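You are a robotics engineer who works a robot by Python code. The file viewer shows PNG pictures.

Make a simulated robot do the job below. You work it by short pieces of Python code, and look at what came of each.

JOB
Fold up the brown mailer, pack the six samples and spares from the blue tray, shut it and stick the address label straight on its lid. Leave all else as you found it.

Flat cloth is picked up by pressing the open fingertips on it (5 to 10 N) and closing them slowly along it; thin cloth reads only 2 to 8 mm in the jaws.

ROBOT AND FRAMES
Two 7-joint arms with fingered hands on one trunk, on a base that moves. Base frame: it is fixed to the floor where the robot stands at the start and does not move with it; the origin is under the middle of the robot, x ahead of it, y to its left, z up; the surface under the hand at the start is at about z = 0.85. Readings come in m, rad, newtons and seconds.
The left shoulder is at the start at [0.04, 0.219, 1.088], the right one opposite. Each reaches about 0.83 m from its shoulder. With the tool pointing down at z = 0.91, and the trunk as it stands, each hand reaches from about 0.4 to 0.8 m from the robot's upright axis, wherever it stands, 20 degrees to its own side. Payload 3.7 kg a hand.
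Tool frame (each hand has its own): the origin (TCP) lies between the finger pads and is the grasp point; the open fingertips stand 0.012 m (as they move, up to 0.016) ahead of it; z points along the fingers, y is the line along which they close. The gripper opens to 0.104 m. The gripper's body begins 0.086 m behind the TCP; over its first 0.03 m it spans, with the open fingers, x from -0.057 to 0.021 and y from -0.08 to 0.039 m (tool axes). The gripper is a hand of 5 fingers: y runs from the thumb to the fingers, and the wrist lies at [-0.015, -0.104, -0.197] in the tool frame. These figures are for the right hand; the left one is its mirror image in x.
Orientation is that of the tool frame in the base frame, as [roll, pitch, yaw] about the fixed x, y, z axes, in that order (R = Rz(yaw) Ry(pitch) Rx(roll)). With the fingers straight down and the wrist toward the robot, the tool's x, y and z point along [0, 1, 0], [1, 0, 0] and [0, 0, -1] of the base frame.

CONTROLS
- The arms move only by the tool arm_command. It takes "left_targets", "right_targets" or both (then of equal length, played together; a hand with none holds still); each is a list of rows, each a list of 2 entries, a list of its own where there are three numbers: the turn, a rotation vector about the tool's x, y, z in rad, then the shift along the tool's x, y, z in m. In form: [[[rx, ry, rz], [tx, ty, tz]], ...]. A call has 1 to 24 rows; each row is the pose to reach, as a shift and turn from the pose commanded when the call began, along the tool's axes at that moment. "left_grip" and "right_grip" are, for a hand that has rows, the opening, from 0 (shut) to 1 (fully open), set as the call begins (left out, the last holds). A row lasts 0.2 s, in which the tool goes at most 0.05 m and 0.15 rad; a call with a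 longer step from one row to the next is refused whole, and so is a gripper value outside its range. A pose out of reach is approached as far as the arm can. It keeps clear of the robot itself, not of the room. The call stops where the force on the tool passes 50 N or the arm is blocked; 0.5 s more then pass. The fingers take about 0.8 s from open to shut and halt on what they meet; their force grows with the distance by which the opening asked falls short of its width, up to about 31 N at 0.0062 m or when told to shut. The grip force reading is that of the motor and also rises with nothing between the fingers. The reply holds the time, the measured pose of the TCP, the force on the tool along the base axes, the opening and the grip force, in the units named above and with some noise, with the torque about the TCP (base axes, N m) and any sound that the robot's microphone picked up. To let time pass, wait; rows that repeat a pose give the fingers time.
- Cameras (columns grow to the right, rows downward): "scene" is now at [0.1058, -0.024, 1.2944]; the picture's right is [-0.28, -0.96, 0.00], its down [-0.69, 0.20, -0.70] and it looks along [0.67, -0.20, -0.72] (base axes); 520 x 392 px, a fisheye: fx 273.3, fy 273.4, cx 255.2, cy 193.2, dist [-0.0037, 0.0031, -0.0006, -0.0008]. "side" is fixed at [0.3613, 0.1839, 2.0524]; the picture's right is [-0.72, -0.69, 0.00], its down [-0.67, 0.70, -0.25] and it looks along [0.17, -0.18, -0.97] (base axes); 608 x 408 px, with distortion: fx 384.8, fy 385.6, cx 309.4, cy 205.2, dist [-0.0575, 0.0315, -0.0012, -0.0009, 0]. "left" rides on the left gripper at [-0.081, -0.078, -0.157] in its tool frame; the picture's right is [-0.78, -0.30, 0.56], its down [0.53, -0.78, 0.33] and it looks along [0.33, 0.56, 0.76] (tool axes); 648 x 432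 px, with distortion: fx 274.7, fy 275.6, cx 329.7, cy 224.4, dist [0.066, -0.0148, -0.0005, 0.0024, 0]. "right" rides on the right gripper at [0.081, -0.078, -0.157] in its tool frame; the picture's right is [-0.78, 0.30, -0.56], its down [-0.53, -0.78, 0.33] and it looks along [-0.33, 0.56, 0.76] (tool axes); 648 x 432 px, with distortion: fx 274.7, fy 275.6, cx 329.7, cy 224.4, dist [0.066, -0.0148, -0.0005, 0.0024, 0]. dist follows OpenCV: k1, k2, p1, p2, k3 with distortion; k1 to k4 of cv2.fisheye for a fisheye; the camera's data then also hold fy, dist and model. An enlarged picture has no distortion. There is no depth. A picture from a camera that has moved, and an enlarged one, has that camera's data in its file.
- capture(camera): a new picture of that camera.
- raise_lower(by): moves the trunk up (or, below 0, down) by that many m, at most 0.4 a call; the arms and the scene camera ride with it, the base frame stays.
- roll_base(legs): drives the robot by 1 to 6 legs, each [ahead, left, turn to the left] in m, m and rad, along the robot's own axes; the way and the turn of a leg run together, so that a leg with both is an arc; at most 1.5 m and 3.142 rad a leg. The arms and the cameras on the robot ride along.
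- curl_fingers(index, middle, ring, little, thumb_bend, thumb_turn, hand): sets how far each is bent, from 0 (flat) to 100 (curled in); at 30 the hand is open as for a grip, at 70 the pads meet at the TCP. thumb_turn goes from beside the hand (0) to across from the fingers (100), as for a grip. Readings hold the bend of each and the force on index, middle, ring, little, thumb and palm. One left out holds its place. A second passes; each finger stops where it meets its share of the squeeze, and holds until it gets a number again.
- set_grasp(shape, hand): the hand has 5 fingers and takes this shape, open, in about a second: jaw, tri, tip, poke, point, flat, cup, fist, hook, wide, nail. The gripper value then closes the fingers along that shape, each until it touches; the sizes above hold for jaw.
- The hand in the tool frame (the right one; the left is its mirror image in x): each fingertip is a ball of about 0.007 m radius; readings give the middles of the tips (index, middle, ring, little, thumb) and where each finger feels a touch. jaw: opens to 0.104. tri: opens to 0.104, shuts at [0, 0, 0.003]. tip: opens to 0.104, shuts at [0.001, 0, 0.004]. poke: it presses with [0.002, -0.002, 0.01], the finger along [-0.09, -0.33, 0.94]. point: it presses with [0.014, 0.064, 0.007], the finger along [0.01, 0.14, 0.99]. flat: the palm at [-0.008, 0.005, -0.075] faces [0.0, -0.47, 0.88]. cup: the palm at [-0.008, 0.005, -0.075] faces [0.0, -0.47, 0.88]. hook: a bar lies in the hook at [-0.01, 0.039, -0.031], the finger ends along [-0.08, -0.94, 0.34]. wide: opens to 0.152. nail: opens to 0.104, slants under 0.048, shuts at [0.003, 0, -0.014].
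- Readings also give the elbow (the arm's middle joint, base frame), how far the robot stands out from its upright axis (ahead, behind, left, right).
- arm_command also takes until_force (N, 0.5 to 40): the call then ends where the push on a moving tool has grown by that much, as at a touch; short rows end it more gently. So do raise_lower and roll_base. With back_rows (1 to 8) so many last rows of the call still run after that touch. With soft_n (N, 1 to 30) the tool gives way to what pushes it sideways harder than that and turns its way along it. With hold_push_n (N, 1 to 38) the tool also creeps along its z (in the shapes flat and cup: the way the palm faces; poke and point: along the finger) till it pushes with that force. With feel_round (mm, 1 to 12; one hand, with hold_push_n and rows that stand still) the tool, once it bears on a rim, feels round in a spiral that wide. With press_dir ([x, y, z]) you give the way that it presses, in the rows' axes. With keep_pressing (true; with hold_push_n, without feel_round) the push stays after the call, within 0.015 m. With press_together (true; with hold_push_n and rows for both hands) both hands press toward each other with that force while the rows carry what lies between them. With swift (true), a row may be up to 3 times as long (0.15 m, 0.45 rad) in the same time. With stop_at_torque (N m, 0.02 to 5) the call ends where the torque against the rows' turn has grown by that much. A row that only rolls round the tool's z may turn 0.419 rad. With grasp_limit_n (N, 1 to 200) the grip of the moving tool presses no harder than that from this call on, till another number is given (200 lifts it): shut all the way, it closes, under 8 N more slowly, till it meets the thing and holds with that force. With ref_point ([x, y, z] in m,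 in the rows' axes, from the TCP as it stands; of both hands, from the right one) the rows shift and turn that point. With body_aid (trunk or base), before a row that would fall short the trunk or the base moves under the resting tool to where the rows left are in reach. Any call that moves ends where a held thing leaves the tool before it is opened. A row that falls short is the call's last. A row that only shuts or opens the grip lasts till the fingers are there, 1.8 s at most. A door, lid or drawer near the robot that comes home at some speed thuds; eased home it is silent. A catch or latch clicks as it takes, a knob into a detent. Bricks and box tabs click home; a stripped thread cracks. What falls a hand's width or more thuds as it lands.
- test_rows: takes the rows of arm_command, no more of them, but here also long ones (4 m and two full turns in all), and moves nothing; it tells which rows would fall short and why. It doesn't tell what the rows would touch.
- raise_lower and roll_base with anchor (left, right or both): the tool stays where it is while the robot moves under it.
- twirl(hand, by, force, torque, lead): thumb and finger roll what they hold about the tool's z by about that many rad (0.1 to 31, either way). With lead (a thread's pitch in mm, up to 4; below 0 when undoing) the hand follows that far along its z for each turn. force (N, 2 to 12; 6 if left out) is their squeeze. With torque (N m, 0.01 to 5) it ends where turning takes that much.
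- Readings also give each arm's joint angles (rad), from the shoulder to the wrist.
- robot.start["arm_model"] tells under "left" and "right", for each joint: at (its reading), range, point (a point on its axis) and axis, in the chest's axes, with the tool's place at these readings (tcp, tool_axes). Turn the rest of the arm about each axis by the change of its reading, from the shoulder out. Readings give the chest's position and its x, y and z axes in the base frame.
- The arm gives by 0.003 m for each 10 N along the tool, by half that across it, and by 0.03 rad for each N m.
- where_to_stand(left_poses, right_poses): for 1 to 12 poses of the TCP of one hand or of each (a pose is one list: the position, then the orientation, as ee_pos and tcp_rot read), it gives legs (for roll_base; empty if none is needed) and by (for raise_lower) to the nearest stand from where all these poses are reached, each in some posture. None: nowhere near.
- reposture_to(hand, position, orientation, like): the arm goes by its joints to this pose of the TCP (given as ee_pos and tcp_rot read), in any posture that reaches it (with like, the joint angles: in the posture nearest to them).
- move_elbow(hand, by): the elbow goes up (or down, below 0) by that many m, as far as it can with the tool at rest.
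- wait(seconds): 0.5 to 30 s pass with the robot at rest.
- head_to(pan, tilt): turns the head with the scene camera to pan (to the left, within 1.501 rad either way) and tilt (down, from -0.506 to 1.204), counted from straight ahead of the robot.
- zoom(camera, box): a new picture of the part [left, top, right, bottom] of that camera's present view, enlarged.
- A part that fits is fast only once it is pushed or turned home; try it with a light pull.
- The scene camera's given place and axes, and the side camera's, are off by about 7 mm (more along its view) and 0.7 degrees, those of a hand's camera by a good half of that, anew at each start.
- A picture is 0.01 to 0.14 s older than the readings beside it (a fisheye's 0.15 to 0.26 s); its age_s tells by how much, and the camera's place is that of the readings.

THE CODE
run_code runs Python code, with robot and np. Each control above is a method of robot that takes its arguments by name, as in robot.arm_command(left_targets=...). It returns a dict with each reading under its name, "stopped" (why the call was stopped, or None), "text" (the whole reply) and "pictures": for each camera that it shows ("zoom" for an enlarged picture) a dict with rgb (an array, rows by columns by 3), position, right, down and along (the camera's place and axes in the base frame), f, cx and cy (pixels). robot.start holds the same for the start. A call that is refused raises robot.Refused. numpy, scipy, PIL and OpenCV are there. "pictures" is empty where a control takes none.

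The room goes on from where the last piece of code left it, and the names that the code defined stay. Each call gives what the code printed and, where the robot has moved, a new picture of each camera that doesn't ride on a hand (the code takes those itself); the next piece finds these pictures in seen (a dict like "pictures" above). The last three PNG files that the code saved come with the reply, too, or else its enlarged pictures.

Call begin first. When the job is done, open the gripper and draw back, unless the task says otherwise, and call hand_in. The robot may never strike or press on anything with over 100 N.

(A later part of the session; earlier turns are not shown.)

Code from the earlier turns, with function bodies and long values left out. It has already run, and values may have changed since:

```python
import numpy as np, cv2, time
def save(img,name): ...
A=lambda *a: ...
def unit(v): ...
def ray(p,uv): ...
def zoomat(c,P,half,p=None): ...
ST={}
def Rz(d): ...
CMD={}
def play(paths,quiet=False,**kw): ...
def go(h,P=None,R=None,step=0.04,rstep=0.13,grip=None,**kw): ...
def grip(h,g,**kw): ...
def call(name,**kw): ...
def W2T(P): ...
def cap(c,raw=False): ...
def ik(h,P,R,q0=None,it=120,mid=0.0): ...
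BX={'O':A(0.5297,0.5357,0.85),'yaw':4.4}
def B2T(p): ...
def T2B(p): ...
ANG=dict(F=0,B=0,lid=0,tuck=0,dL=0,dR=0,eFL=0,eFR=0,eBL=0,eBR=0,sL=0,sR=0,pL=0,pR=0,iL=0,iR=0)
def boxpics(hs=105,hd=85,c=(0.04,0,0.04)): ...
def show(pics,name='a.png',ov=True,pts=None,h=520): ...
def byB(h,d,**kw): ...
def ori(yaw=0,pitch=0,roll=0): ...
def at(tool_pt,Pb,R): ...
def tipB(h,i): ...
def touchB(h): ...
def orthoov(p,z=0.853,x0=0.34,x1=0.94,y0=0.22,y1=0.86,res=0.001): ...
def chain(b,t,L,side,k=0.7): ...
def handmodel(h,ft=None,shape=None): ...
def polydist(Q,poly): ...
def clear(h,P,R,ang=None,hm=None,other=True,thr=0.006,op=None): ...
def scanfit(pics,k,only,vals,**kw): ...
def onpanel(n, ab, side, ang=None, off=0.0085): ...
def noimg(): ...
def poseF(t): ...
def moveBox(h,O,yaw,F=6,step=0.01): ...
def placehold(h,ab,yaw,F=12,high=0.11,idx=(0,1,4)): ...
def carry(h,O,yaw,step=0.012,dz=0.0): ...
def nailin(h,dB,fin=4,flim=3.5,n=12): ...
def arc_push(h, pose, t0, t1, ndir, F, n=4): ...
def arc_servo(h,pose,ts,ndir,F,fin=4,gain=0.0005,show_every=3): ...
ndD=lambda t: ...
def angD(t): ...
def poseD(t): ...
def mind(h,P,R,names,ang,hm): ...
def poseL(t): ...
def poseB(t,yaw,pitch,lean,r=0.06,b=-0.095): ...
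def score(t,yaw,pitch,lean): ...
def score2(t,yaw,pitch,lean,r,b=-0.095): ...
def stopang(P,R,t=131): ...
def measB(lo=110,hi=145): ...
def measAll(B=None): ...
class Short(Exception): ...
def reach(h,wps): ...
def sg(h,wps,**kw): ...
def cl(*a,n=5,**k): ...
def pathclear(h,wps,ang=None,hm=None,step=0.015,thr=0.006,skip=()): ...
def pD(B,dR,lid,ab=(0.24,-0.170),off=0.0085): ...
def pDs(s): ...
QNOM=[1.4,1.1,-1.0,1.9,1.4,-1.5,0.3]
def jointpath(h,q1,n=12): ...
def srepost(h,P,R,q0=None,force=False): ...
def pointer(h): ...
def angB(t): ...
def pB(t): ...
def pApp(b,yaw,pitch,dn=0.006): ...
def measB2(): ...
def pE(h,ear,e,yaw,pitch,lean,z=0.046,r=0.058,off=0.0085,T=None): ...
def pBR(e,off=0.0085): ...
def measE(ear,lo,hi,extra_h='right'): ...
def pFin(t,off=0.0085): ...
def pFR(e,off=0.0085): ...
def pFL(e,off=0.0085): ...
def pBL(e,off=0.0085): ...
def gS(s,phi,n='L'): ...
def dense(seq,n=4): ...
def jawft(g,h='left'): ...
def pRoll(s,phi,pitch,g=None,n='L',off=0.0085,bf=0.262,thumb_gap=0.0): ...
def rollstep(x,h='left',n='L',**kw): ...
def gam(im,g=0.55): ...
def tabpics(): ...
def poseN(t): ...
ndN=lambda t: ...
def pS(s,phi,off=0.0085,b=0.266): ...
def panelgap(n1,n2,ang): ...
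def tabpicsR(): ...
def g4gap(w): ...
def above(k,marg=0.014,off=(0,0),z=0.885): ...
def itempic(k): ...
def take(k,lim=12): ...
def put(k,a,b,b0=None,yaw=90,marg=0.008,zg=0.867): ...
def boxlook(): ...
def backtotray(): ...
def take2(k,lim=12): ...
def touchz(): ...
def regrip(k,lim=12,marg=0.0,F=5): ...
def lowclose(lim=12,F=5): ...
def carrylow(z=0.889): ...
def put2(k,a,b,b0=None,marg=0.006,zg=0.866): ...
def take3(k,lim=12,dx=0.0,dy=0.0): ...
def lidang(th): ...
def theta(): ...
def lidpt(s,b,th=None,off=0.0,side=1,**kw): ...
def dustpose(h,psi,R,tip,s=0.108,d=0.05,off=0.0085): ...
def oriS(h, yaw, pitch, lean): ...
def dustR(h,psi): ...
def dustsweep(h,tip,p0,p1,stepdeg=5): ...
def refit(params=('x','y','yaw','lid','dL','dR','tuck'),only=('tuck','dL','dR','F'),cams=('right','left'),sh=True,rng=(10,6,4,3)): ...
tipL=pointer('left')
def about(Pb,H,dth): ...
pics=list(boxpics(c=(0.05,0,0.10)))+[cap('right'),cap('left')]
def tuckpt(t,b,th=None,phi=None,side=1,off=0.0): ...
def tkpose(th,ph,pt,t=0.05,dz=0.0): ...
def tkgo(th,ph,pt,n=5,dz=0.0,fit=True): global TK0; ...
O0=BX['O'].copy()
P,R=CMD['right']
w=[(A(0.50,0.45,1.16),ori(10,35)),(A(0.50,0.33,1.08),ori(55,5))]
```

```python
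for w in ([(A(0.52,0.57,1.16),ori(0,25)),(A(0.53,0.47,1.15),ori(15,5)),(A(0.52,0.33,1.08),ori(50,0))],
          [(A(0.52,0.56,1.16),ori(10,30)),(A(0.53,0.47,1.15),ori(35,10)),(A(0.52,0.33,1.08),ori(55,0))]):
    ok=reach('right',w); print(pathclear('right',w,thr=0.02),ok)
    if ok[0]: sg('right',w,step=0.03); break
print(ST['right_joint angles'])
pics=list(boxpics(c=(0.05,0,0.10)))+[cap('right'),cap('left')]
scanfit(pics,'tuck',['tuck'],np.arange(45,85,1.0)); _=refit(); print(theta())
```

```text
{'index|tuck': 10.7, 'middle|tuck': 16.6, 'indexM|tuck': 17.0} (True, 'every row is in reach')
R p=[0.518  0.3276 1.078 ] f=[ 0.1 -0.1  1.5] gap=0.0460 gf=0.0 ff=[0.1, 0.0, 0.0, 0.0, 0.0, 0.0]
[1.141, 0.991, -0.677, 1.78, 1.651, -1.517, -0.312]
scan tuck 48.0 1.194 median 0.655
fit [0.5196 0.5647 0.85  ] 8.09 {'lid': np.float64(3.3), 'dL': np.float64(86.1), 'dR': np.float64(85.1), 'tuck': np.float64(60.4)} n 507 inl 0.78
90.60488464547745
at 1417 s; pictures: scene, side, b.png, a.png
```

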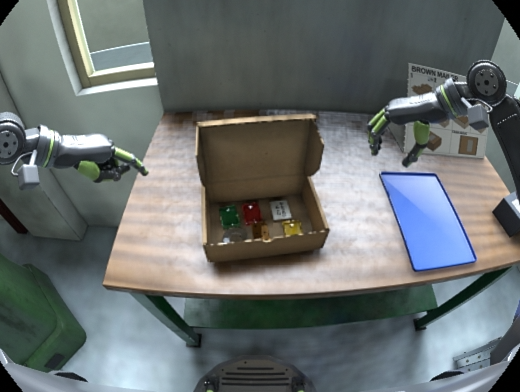

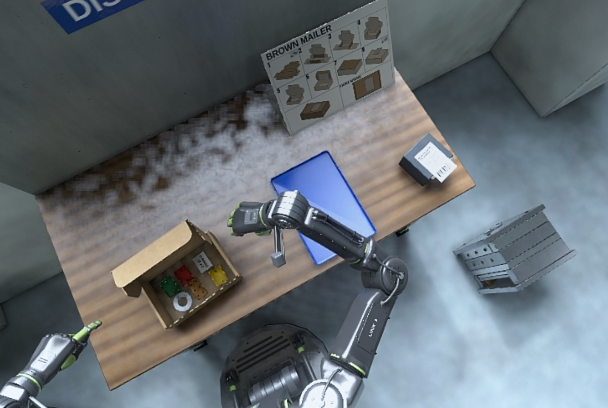

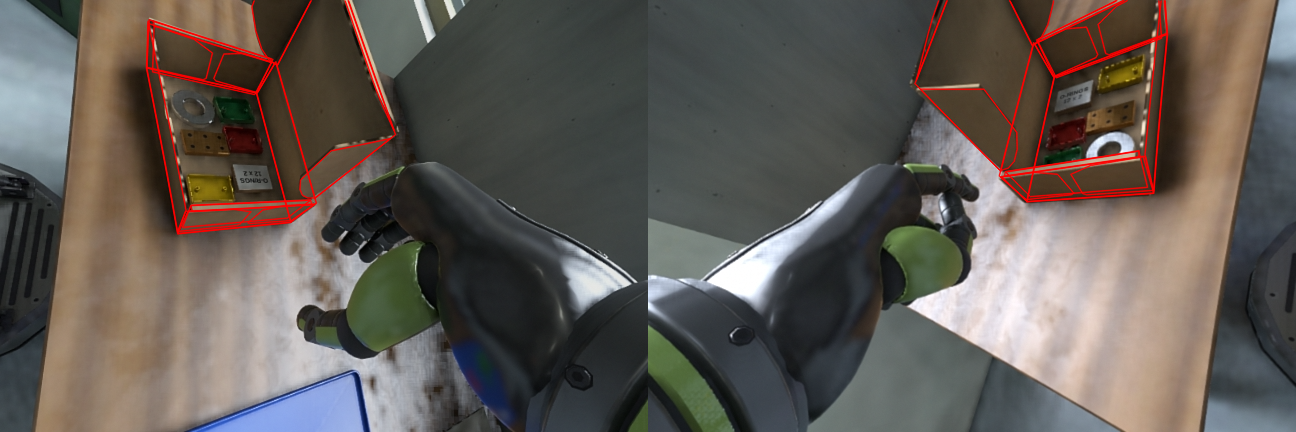

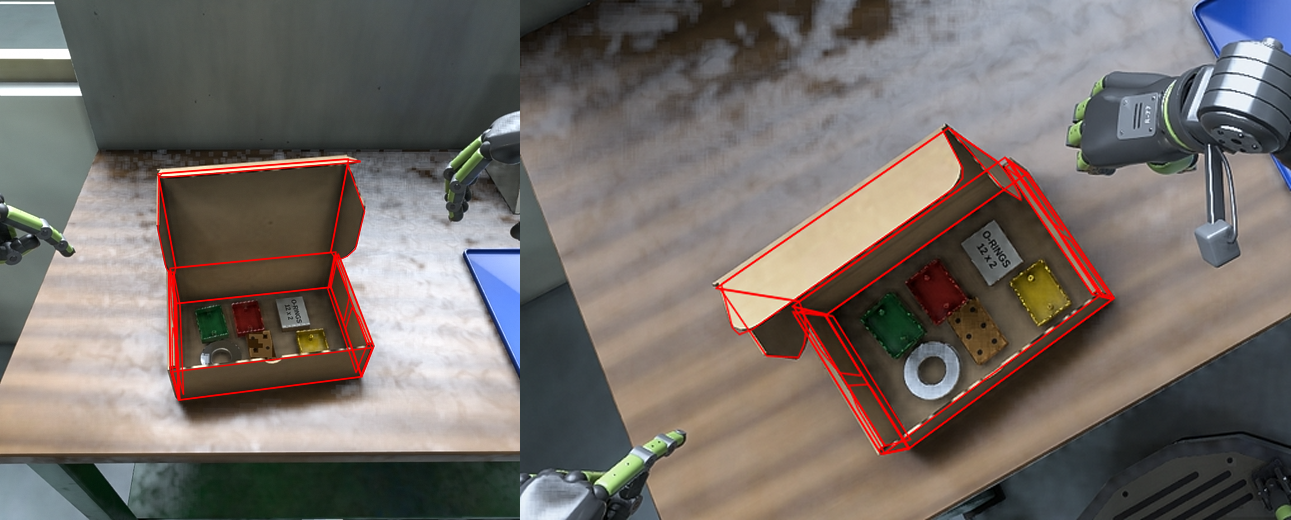

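```python
grip('right',1.0,quiet=True); hmR=handmodel('right'); ft=A(ST['right_fingertips']); FT=(ft[0]+ft[1])/2; print(ft)
def lidpose(th,pt,s=0.138,b=0.0,off=0.0085):
    R=ori(0,pt); return at(FT,lidpt(s,b,th,off=off,side=-1),R),R
pit=lambda th: np.interp(th,[30,90],[0,-8])
for th in (90,70,50,33):
    print(th,cl('right',*lidpose(th,pit(th)),{'lid':lidang(th)},hm=hmR,thr=0.012,n=7))
P0,R_=lidpose(91,-8,off=0.018)
w=[(A(0.54,0.42,1.17),ori(20,0)),(P0+A(0,0,0.085),R_),(P0,R_)]
print(pathclear('right',w,thr=0.012),reach('right',w+[lidpose(th,pit(th)) for th in (70,50,33)]))
```

```text
[[ 0.0067  0.0583  0.0032]
 [-0.0111  0.0586  0.0041]
 [-0.0282  0.0588  0.0004]
 [-0.0434  0.0555 -0.018 ]
 [-0.0002 -0.0606  0.0034]]
90 {'index|lid': -0.1, 'middle|lid': 0.1, 'little|lid': 0.3, 'little|tuck': 0.3, 'ring|lid': 0.8, 'indexM|lid': 4.5, 'indexM|tuck': 4.7}
70 {'middle|lid': -0.1, 'index|lid': 0.1, 'ring|lid': 1.7, 'little|lid': 6.6, 'little|tuck': 6.6, 'indexM|lid': 9.5, 'index|tuck': 9.9}
50 {'middle|lid': -0.2, 'index|lid': 0.2, 'ring|lid': 2.5}
33 {'middle|lid': -0.3, 'index|lid': 0.3, 'ring|lid': 2.9}
{'thumbP|tuck': 7.4, 'index|lid': 10.2, 'middle|lid': 10.4, 'little|lid': 10.4, 'little|tuck': 10.4, 'index|tuck': 11.0} (True, 'every row is in reach')
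at 1418 s; pictures: scene, side
```

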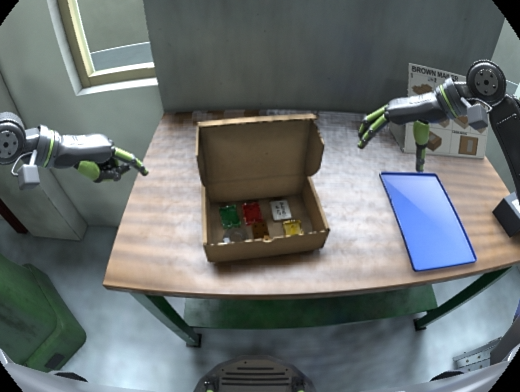

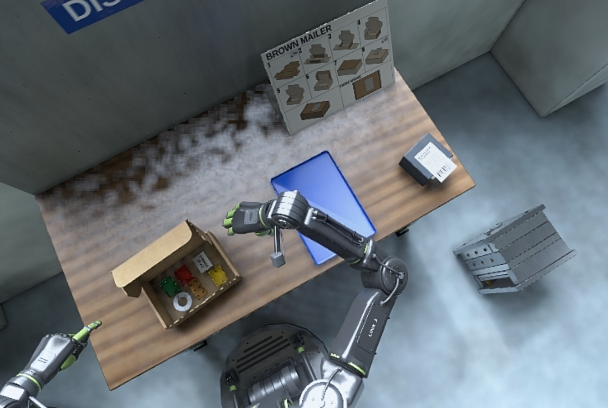

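```python
sg('right',w,step=0.025)
def lidgo(t0,t1,fit=True):
    r=play({'right':[lidpose(th,pit(th),b=0.008) for th in np.linspace(t0,t1,int(abs(t1-t0)/3)+2)[1:]]},quiet=True)
    call('wait',seconds=0.5); f=W2T(ST['right_mean force'])@Rz(BX['yaw']); print(t1,'f',f.round(1),ST['right_finger forces'])
    ANG['lid']=lidang(t1+1)
    if fit: refit(params=('x','y','yaw','lid','tuck','dL','dR'),sh=False); print('   theta',round(theta(),1))
    return f
def dustpics():
    z=zoomat('left',B2T([0.04,0.115,0.085]),60); z3=zoomat('scene',B2T([0.04,-0.115,0.085]),28); z2=zoomat('scene',B2T([0.04,0.115,0.085]),28)
    save(np.hstack([cv2.resize(gam(q['rgb']),(int(q['rgb'].shape[1]*420/q['rgb'].shape[0]),420)) for q in (z,z2,z3)]),'c.png')
lidgo(93,80); lidgo(80,70); lidgo(70,62)
dustpics()
```

```text
R p=[0.5682 0.5757 1.0755] f=[-0.3 -0.3 -0.1] gap=0.1013 gf=0.0 ff=[0.1, 0.0, 0.1, 0.0, 0.1, 0.0]
80 f [ 1.1 -0.5  0.4] [1.0, 0.0, 0.1, 0.1, 0.1, 0.0]
fit [0.52   0.5634 0.85  ] 8.09 {'lid': np.float64(17.5), 'tuck': np.float64(44.4), 'dL': np.float64(86.2), 'dR': np.float64(85.0)} n 368 inl 0.71
   theta 76.3
70 f [ 1.4 -0.2  0.1] [1.0, 0.1, 0.0, 0.0, 0.1, 0.0]
fit [0.524  0.5638 0.85  ] 8.35 {'lid': np.float64(29.5), 'tuck': np.float64(18.8), 'dL': np.float64(85.2), 'dR': np.float64(84.2)} n 362 inl 0.7
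   theta 64.4
62 f [ 1.4 -0.7  0.7] [1.8, 0.0, 0.0, 0.1, 0.0, 0.1]
fit [0.5245 0.5634 0.85  ] 8.05 {'lid': np.float64(36.5), 'tuck': np.float64(8.2), 'dL': np.float64(85.0), 'dR': np.float64(86.2)} n 341 inl 0.69
   theta 57.4
at 1428 s; pictures: scene, side, c.png
```

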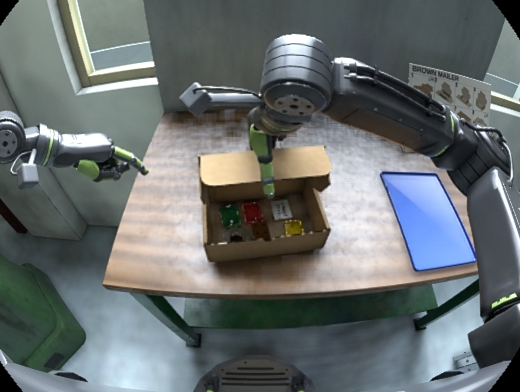

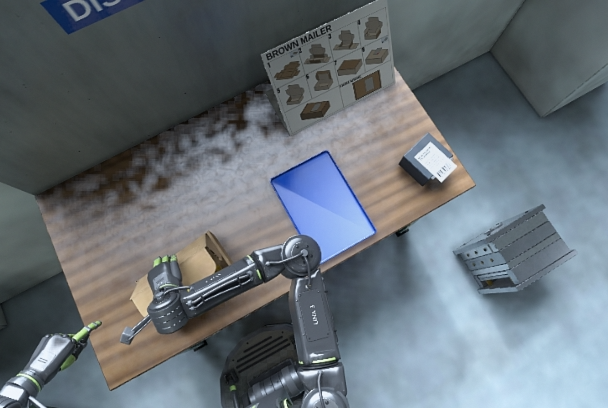

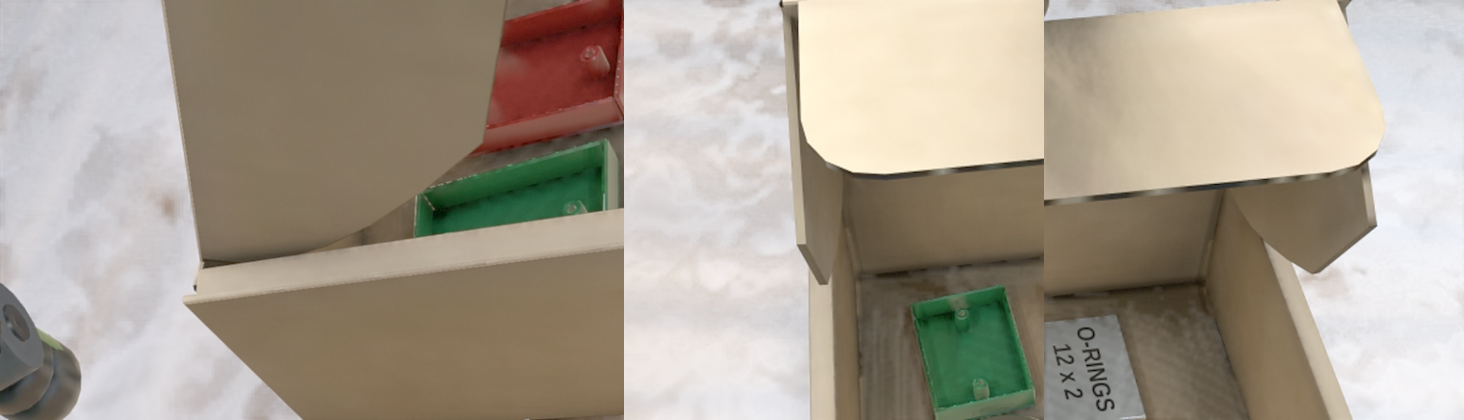

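```python
BX['O']=A(0.5196,0.5645,0.85); BX['yaw']=8.1; ANG.update(tuck=60,lid=lidang(62))
for t0,t1 in ((62,57),(57,52),(52,47)):
    f=lidgo(t0,t1,fit=False)
    if np.linalg.norm(f)>5: break
ANG['lid']=lidang(t1)
dustpics(); pics=list(boxpics(c=(0.02,0,0.08)))+[cap('right'),cap('left')]; show(pics[2:],'b.png',h=432); show(pics[:2])
```

```text
57 f [1.9 0.1 0.7] [1.6, 0.0, 0.0, 0.1, 0.0, 0.1]
52 f [ 1.6 -0.4  0.6] [1.9, 0.0, 0.0, 0.1, 0.1, 0.1]
47 f [1.6 0.  0.3] [1.5, 0.2, 0.1, 0.0, 0.1, 0.1]
at 1432 s; pictures: scene, side, c.png, b.png, a.png
```

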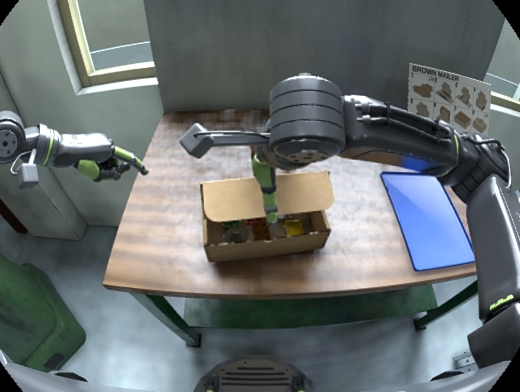

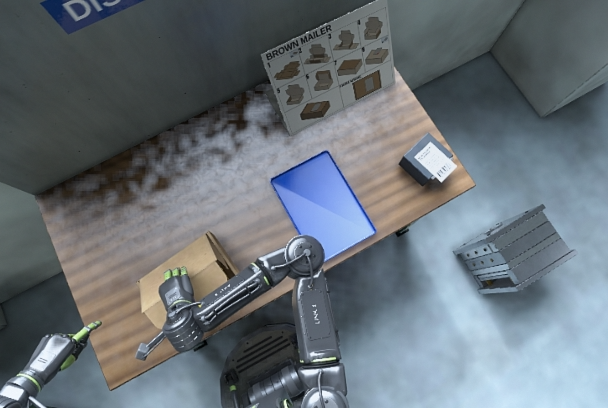

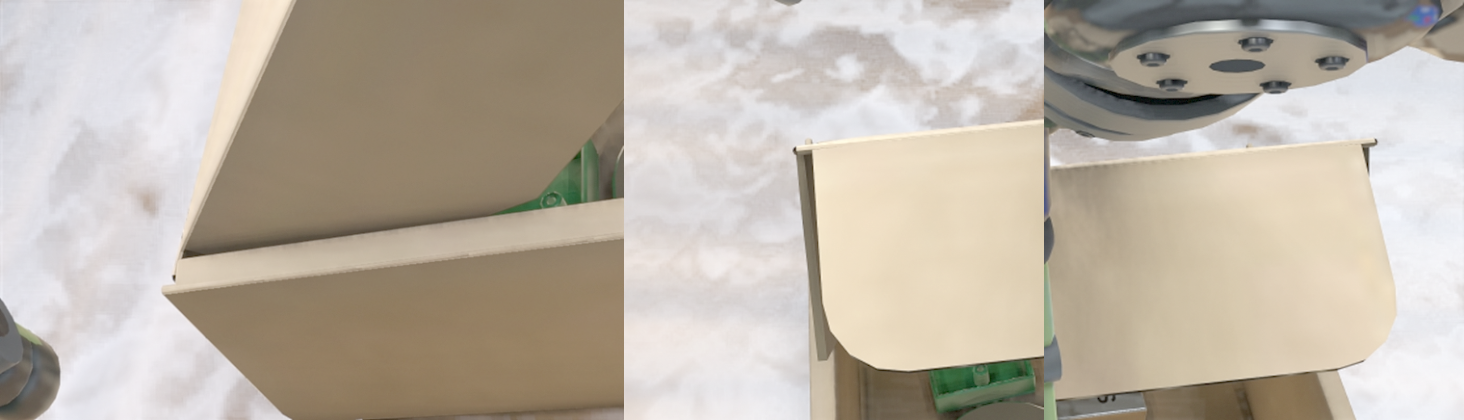

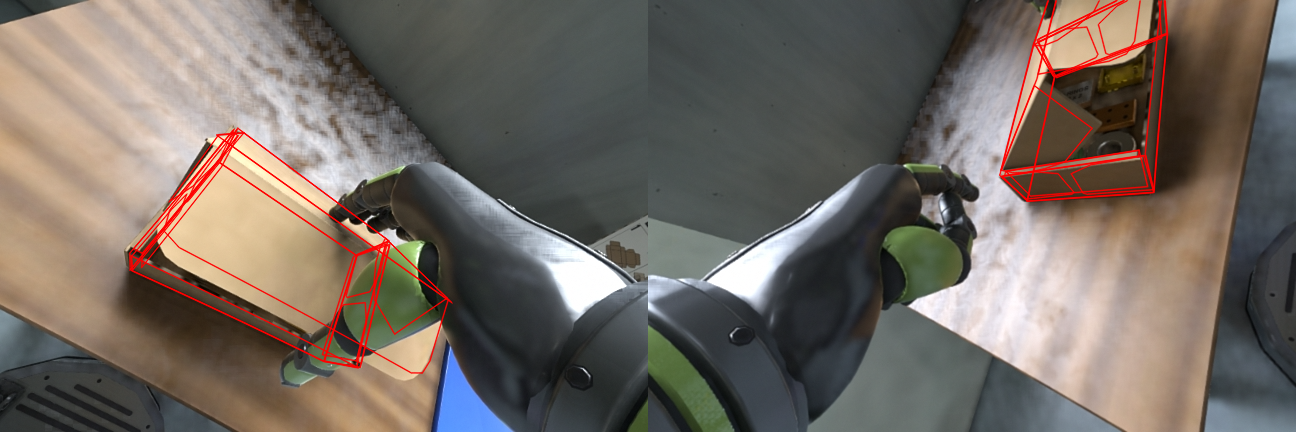

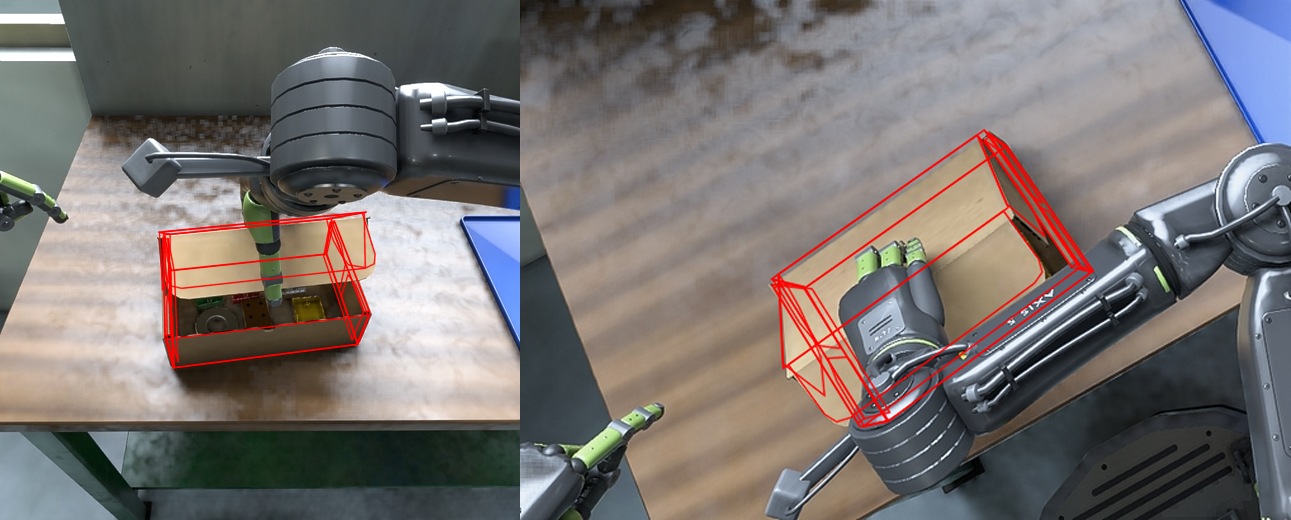

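```python
for t0,t1 in ((47,42),(42,37)):
    f=lidgo(t0,t1,fit=False)
    if np.linalg.norm(f)>5: break
ANG['B']=90; ANG['lid']=lidang(t1-1)
z=zoomat('side',B2T([0.0,-0.115,0.085]),35); z2=zoomat('left',B2T([0.0,0.115,0.10]),100); z3=zoomat('scene',B2T([-0.03,-0.115,0.085]),35)
show([z,z2,z3],'c.png',ov=False,h=420)
pics=list(boxpics(c=(0.02,0,0.08)))+[cap('right'),cap('left')]; show([z2,pics[2]],'b.png',h=432); show(pics[:2])
```

```text
42 f [ 1.1 -0.2  0.6] [1.1, 0.0, 0.0, 0.1, 0.0, 0.0]
37 f [1.8 0.2 0.5] [1.1, 0.0, 0.0, 0.0, 0.0, 0.0]
at 1435 s; pictures: scene, side, c.png, b.png, a.png
```

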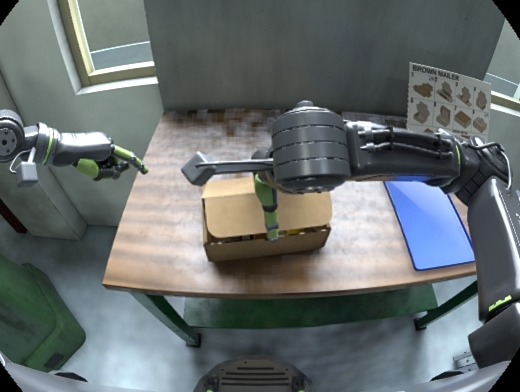

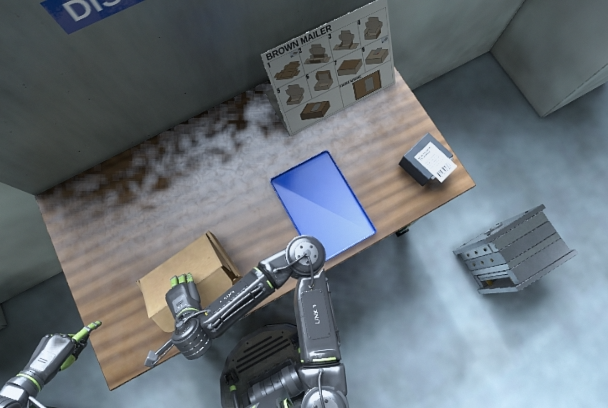

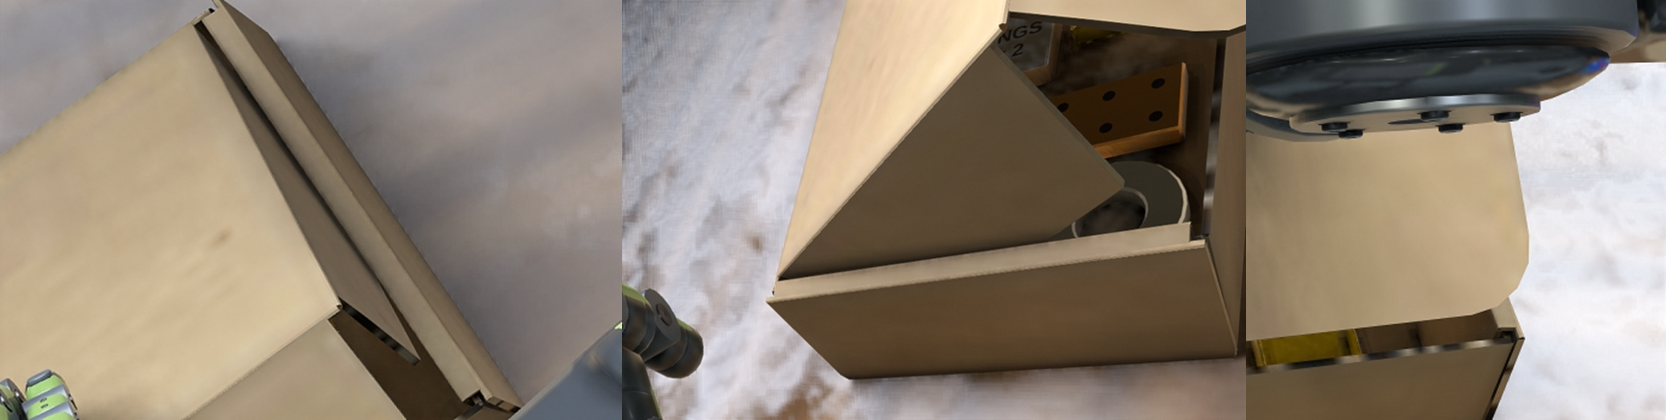

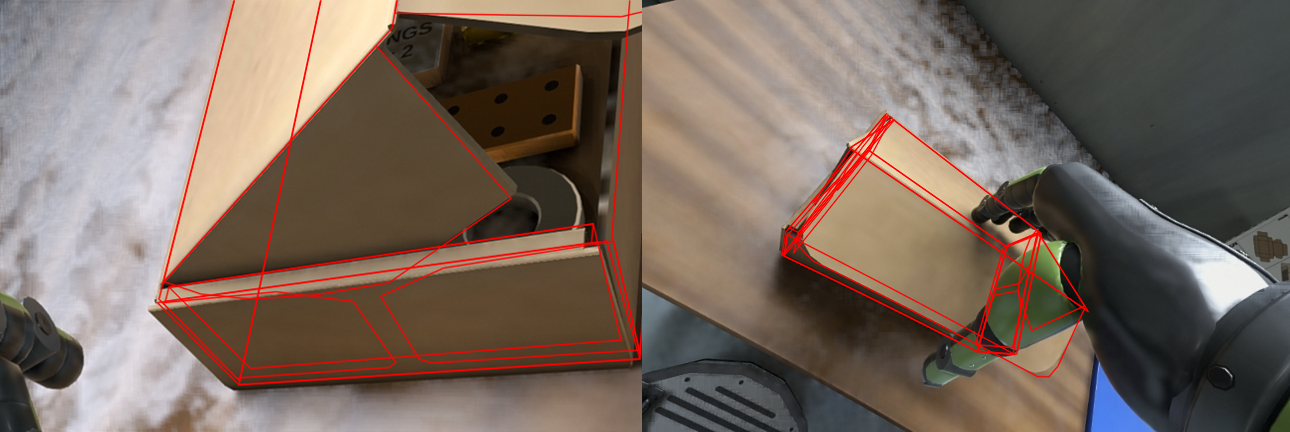

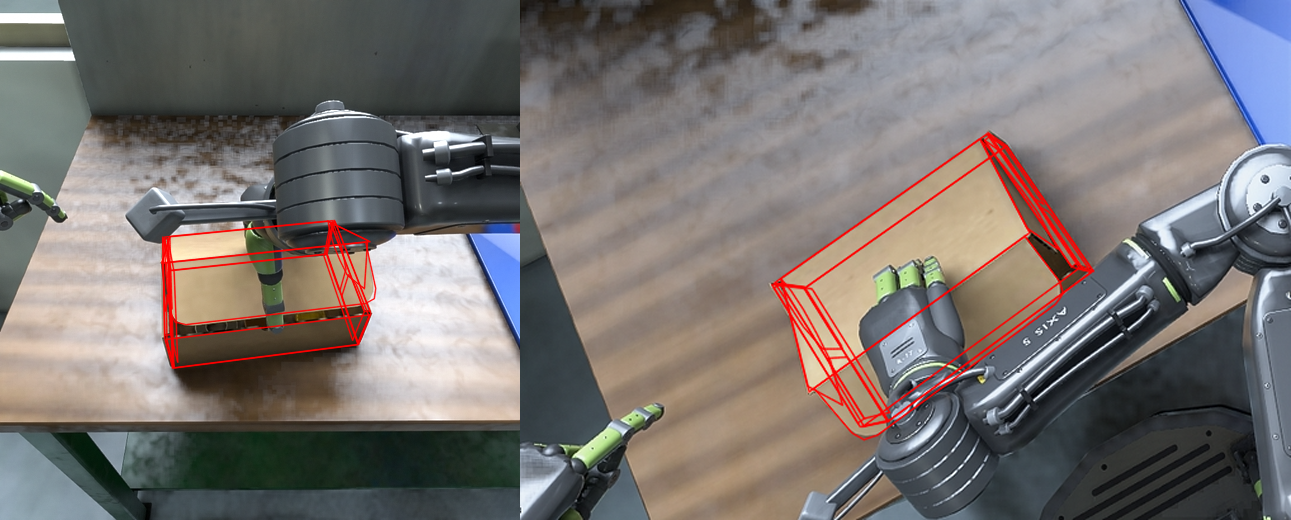

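```python
ANG['B']=86.1
for t0,t1 in ((37,50),(50,66)): lidgo(t0,t1,fit=False)
ANG['B']=90
P,R=CMD['right']; sg('right',[(P+A(0.0,0,0.06),R)],step=0.02)
ANG['lid']=lidang(57); ANG['tuck']=60; ANG['F']=90
pics=list(boxpics(c=(0.02,0,0.10)))+[cap('right'),cap('left')]
scanfit(pics,'lid',['tuck','dL','dR'],np.arange(20,50,1.0))
_=refit(params=('lid','tuck','F','x','y','yaw'),rng=(6,4,3)); print(theta())
hmL=handmodel('left'); res=[]
for yaw in (50,70,90,110):
    for pitch in (-25,-15,-8):
        for lean in (15,30,45):
            R=oriS('left',yaw,pitch,lean); P=at(tipL,[0.091,0.0,0.035],R); m=99
            for th in (0,30,58):
                c=clear('left',P,R,{'lid':lidang(th)},hm=hmL,thr=0.03,other=False); c.pop('index|B',None); c.pop('index|table',None); c.pop('index|floor',None)
                m=min([m]+list(c.values()))
            q,e=ik('left',P,R,q0=QNOM)
            if e<0.002 and q[3]>0.45: res.append((m,yaw,pitch,lean,round(q[3],2)))
res.sort(reverse=True); print(res[:10])
```

```text
50 f [-0.   0.1  0.3] [0.3, 0.1, 0.0, 0.0, 0.1, 0.0]
66 f [ 0.   0.1 -0.3] [0.0, 0.0, 0.1, 0.0, 0.0, 0.1]
R p=[0.4989 0.5728 1.1256] f=[ 0.6  0.2 -0.4] gap=0.1030 gf=0.0 ff=[0.1, 0.0, 0.1, 0.0, 0.0, 0.0]
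scan lid 36.0 1.272 median 1.04
fit [0.5194 0.5632 0.85  ] 8.06 {'lid': np.float64(34.7), 'tuck': np.float64(65.7), 'F': np.float64(90.7)} n 368 inl 0.7
55.27604873075673
[(4.6, 90, -15, 15, np.float64(0.64)), (2.5, 90, -8, 30, np.float64(0.74)), (2.5, 90, -8, 15, np.float64(0.89)), (-3.4, 70, -25, 30, np.float64(0.74)), (-3.4, 70, -25, 15, np.float64(0.9)), (-13.0, 70, -15, 45, np.float64(0.8)), (-13.0, 70, -15, 30, np.float64(1.04)), (-13.0, 70, -15, 15, np.float64(1.16)), (-15.5, 70, -8, 30, np.float64(1.2)), (-15.6, 50, -15, 30, np.float64(1.4))]
at 1440 s; pictures: scene, side, b.png, a.png
```

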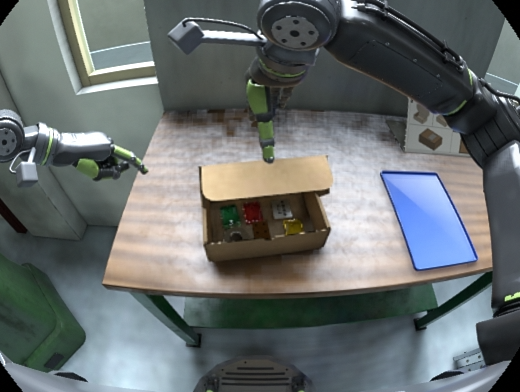

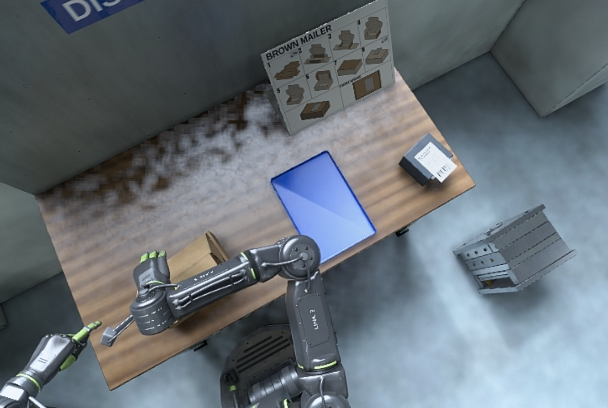

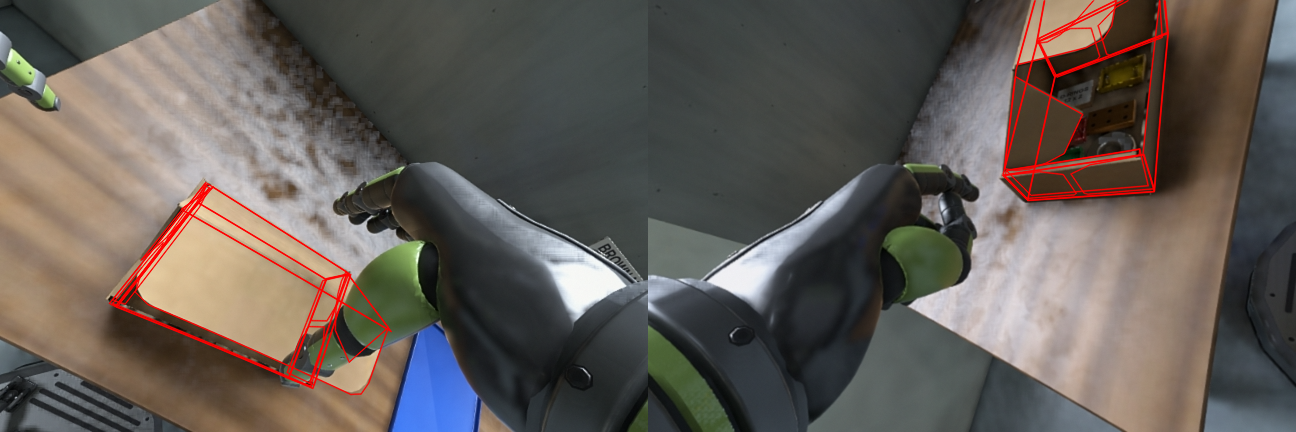

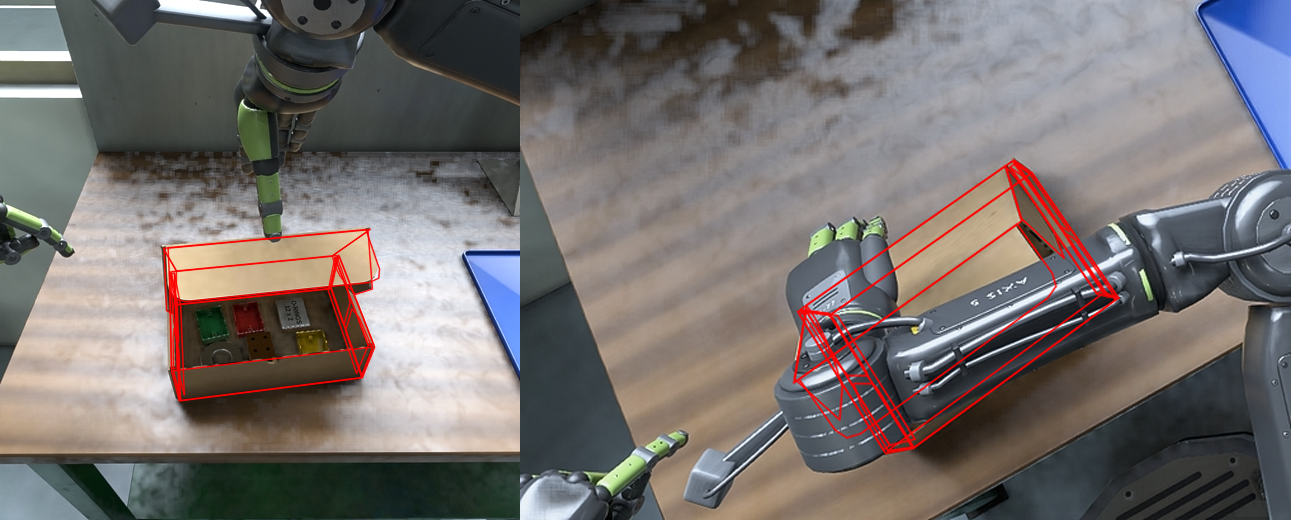

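```python
RL=oriS('left',90,-15,15); PL=at(tipL,[0.100,0.0,0.022],RL)
w=[(at(tipL,[0.09,0.22,0.15],oriS('left',75,-5,10)),oriS('left',75,-5,10)),(at(tipL,[0.112,0.10,0.09],RL),RL),(at(tipL,[0.106,0.0,0.05],RL),RL),(PL,RL)]
print(pathclear('left',w,thr=0.012),reach('left',w))
TT=A(ST['right_fingertips'][4])
def thpose(th,ph,pt,t,b=0.0,off=0.009):
    R=ori(0,pt); return at(TT,tuckpt(t,b,th,ph,side=-1,off=off),R),R
STEPS=[(55,65,0,0.052),(47,72,3,0.051),(40,82,8,0.050),(33,94,14,0.048),(28,102,19,0.0465),(25,104,22,0.046),(20,103,22,0.046)]
for st in STEPS:
    print(st,T2B(thpose(*st)[0]+thpose(*st)[1]@TT).round(4),cl('right',*thpose(*st),{'lid':lidang(st[0]),'tuck':st[1]},hm=hmR,thr=0.012,op=(PL,RL,hmL)))
print(reach('right',[thpose(*st) for st in STEPS]))
```

```text
{'index|B': 9.4} (True, 'every row is in reach')
(55, 65, 0, 0.052) [-0.0614 -0.      0.2058] {'thumb|tuck': -0.0}
(47, 72, 3, 0.051) [-0.0758 -0.      0.1787] {'thumb|tuck': 0.0}
(40, 82, 8, 0.05) [-0.0822  0.      0.1513] {'thumb|tuck': 0.0}
(33, 94, 14, 0.048) [-0.0817 -0.      0.1249] {'thumb|tuck': -0.0, 'thumbM|tuck': 10.9}
(28, 102, 19, 0.0465) [-0.079  -0.      0.1085] {'thumb|tuck': 0.0, 'thumbM|tuck': 8.2}
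(25, 104, 22, 0.046) [-0.0788 -0.      0.0998] {'thumb|tuck': -0.0, 'thumbM|tuck': 7.5, 'thumbP|lid': 11.2, 'thumbP|tuck': 11.2}
(20, 103, 22, 0.046) [-0.081 -0.     0.086] {'thumb|tuck': -0.0, 'thumb|F': 0.5, 'thumbM|tuck': 6.1, 'thumbP|lid': 7.9, 'thumbP|tuck': 7.9}
(True, 'every row is in reach')
at 1440 s; pictures: scene, side
```

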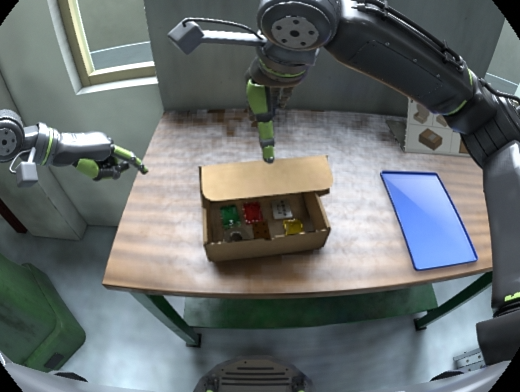

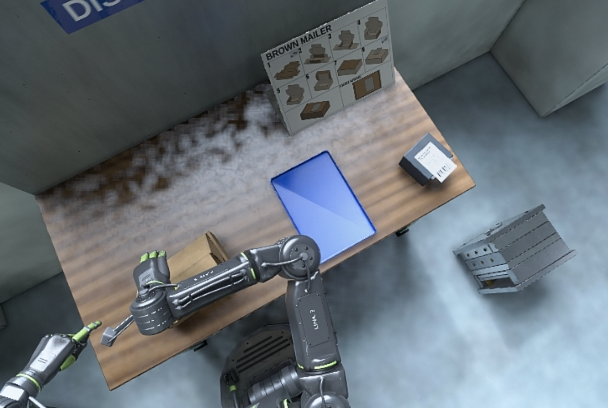

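```python
sg('left',w,step=0.025)
for k in range(10):
    byB('left',[-0.0012,0,0],quiet=True)
    if ST['left_finger forces'][0]>0.35: break
print(k,tipB('left',0),ST['left_finger forces'])
sg('right',[thpose(55,65,0,0.052,off=0.022)],step=0.02)
def thgo(s0,s1,n=4):
    play({'right':[thpose(*(A(s0)+(A(s1)-A(s0))*k/n)) for k in range(1,n+1)]},quiet=True)
    call('wait',seconds=0.5); f=W2T(ST['right_mean force'])@Rz(BX['yaw']); fl=W2T(ST['left_mean force'])@Rz(BX['yaw'])
    ANG['lid']=lidang(s1[0]); ANG['tuck']=s1[1]
    print(s1,'R',f.round(1),ST['right_finger forces'][4],tipB('right',4),'L',fl.round(1),tipB('left',0))
go('right',*thpose(*STEPS[0]),step=0.005,quiet=True)
for i in range(3): thgo(STEPS[i],STEPS[i+1])
pics=list(boxpics(c=(0.0,0,0.08)))+[cap('right'),cap('left')]; show(pics[2:],'b.png',h=432); show(pics[:2])
```

```text
L p=[0.623  0.6398 0.8526] f=[ 0.8 -0.1 -0.3] gap=0.0275 gf=0.1 ff=[0.0, 0.1, 0.1, 0.0, 0.0, 0.1]
6 [0.0933 0.0018 0.0234] [0.7, 0.0, 0.1, 0.0, 0.0, 0.0]
R p=[0.5158 0.5625 1.0713] f=[-0.4  0.2  0.4] gap=0.1030 gf=0.0 ff=[0.1, 0.1, 0.0, 0.1, 0.0, 0.0]
(47, 72, 3, 0.051) R [-0.7 -0.   0.8] 1.0 [-0.0759 -0.0004  0.18  ] L [ 1.1 -0.   0.2] [0.0931 0.0017 0.0233]
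(40, 82, 8, 0.05) R [-1.6  0.4  1.1] 1.9 [-0.0828  0.      0.155 ] L [ 0.9 -0.1  0.3] [0.093  0.0018 0.0234]
(33, 94, 14, 0.048) R [-2.7  0.2  1.6] 2.8 [-0.0789  0.0014  0.1284] L [ 1.3 -0.2  0. ] [0.0929 0.0016 0.0234]
at 1456 s; pictures: scene, side, b.png, a.png
```

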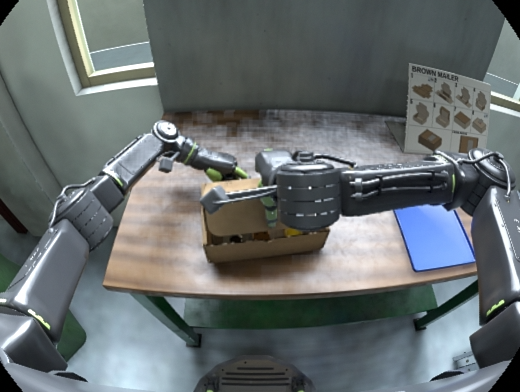

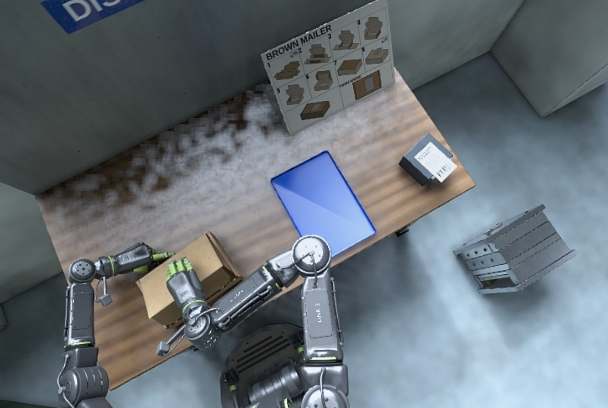

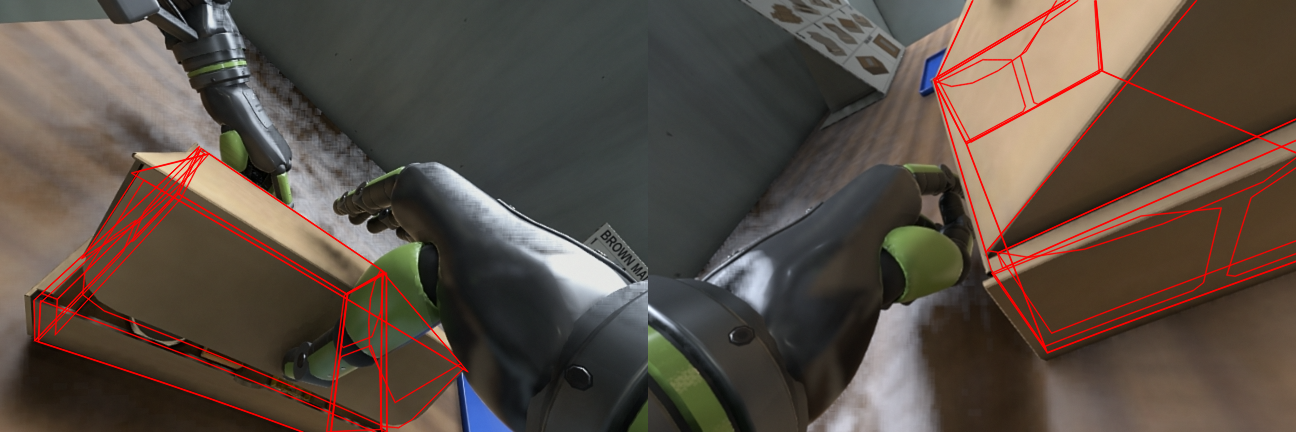

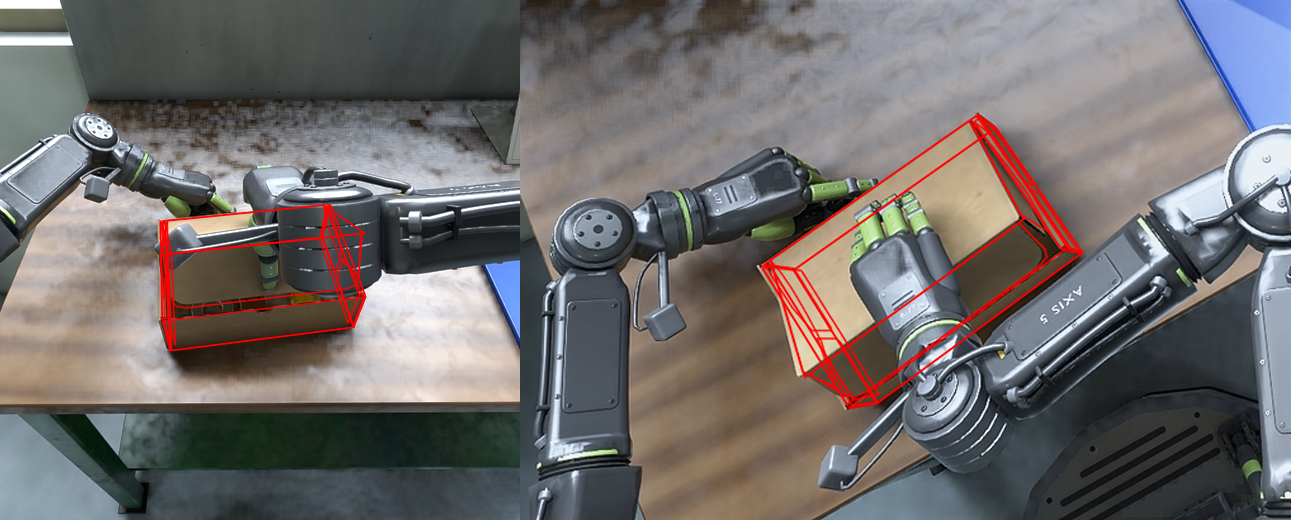

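```python
def entrypics():
    z=zoomat('right',B2T([-0.08,0.06,0.08]),110); z2=zoomat('scene',B2T([-0.08,0.06,0.08]),38); z3=zoomat('side',B2T([-0.075,-0.11,0.08]),22)
    save(np.hstack([cv2.resize(gam(q['rgb'],0.7),(int(q['rgb'].shape[1]*420/q['rgb'].shape[0]),420)) for q in (z,z2,z3)]),'c.png')
    return z,z2,z3
thgo(STEPS[3],STEPS[4]); S5=(26,103,21,0.046); thgo(STEPS[4],S5,n=2)
Z=entrypics()
```

```text
(28, 102, 19, 0.0465) R [-2.3  0.4  1.5] 3.0 [-0.0795 -0.0005  0.1133] L [ 0.7 -0.   0.2] [0.0929 0.0017 0.0234]
(26, 103, 21, 0.046) R [-2.5 -0.1  1.9] 2.1 [-0.0783  0.0008  0.107 ] L [1.  0.3 0.4] [0.093  0.0015 0.0234]
at 1462 s; pictures: scene, side, c.png
```

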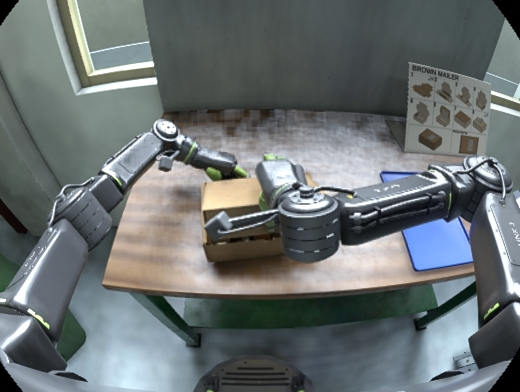

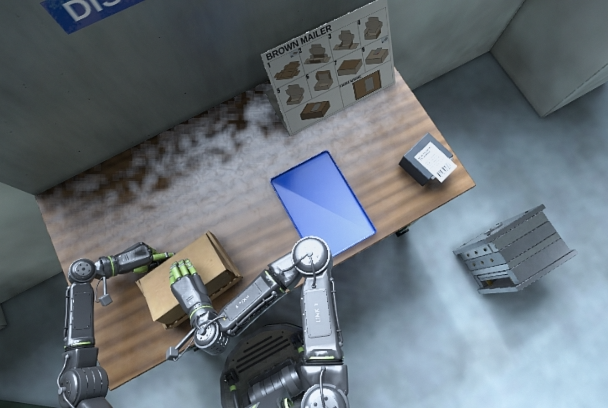

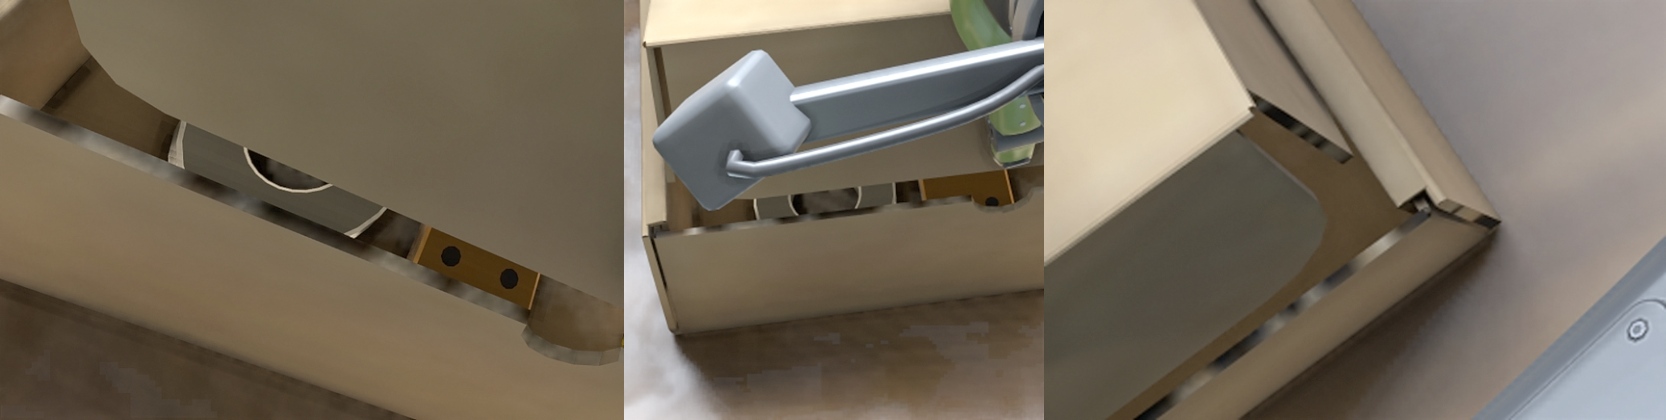

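```python
def az(obs):
    M=np.zeros((2,2)); b=np.zeros(2); L=[]
    for p,uv in obs:
        s=p['rgb'].shape[0]/420; d=ray(p,A(uv)*s)[0]@Rz(BX['yaw']); o=T2B(p['position'])
        d2=unit(d[[0,2]]); o2=o[[0,2]]; Q=np.eye(2)-np.outer(d2,d2); M+=Q; b+=Q@o2; L.append((Q,o2,np.degrees(np.arctan2(-d2[1],d2[0]))))
    X=np.linalg.solve(M,b); return X.round(4),[(round(float(np.linalg.norm(Q@(X-o))),4),round(e)) for Q,o,e in L]
print('tip',az([(Z[0],(300,172)),(Z[1],(226,183)),(Z[2],(156,343))]))
print('wall',az([(Z[0],(300,214)),(Z[1],(226,209)),(Z[2],(170,366))]))
save(cv2.resize(gam(Z[2]['rgb'],0.7),None,fx=420*2/408,fy=420*2/408),'a.png')
```

```text
tip (array([-0.0788,  0.0917]), [(0.0004, 64), (0.0003, 58), (0.0001, 80)])
wall (array([-0.0823,  0.082 ]), [(0.0008, 66), (0.0006, 59), (0.0003, 81)])
at 1462 s; pictures: a.png
```

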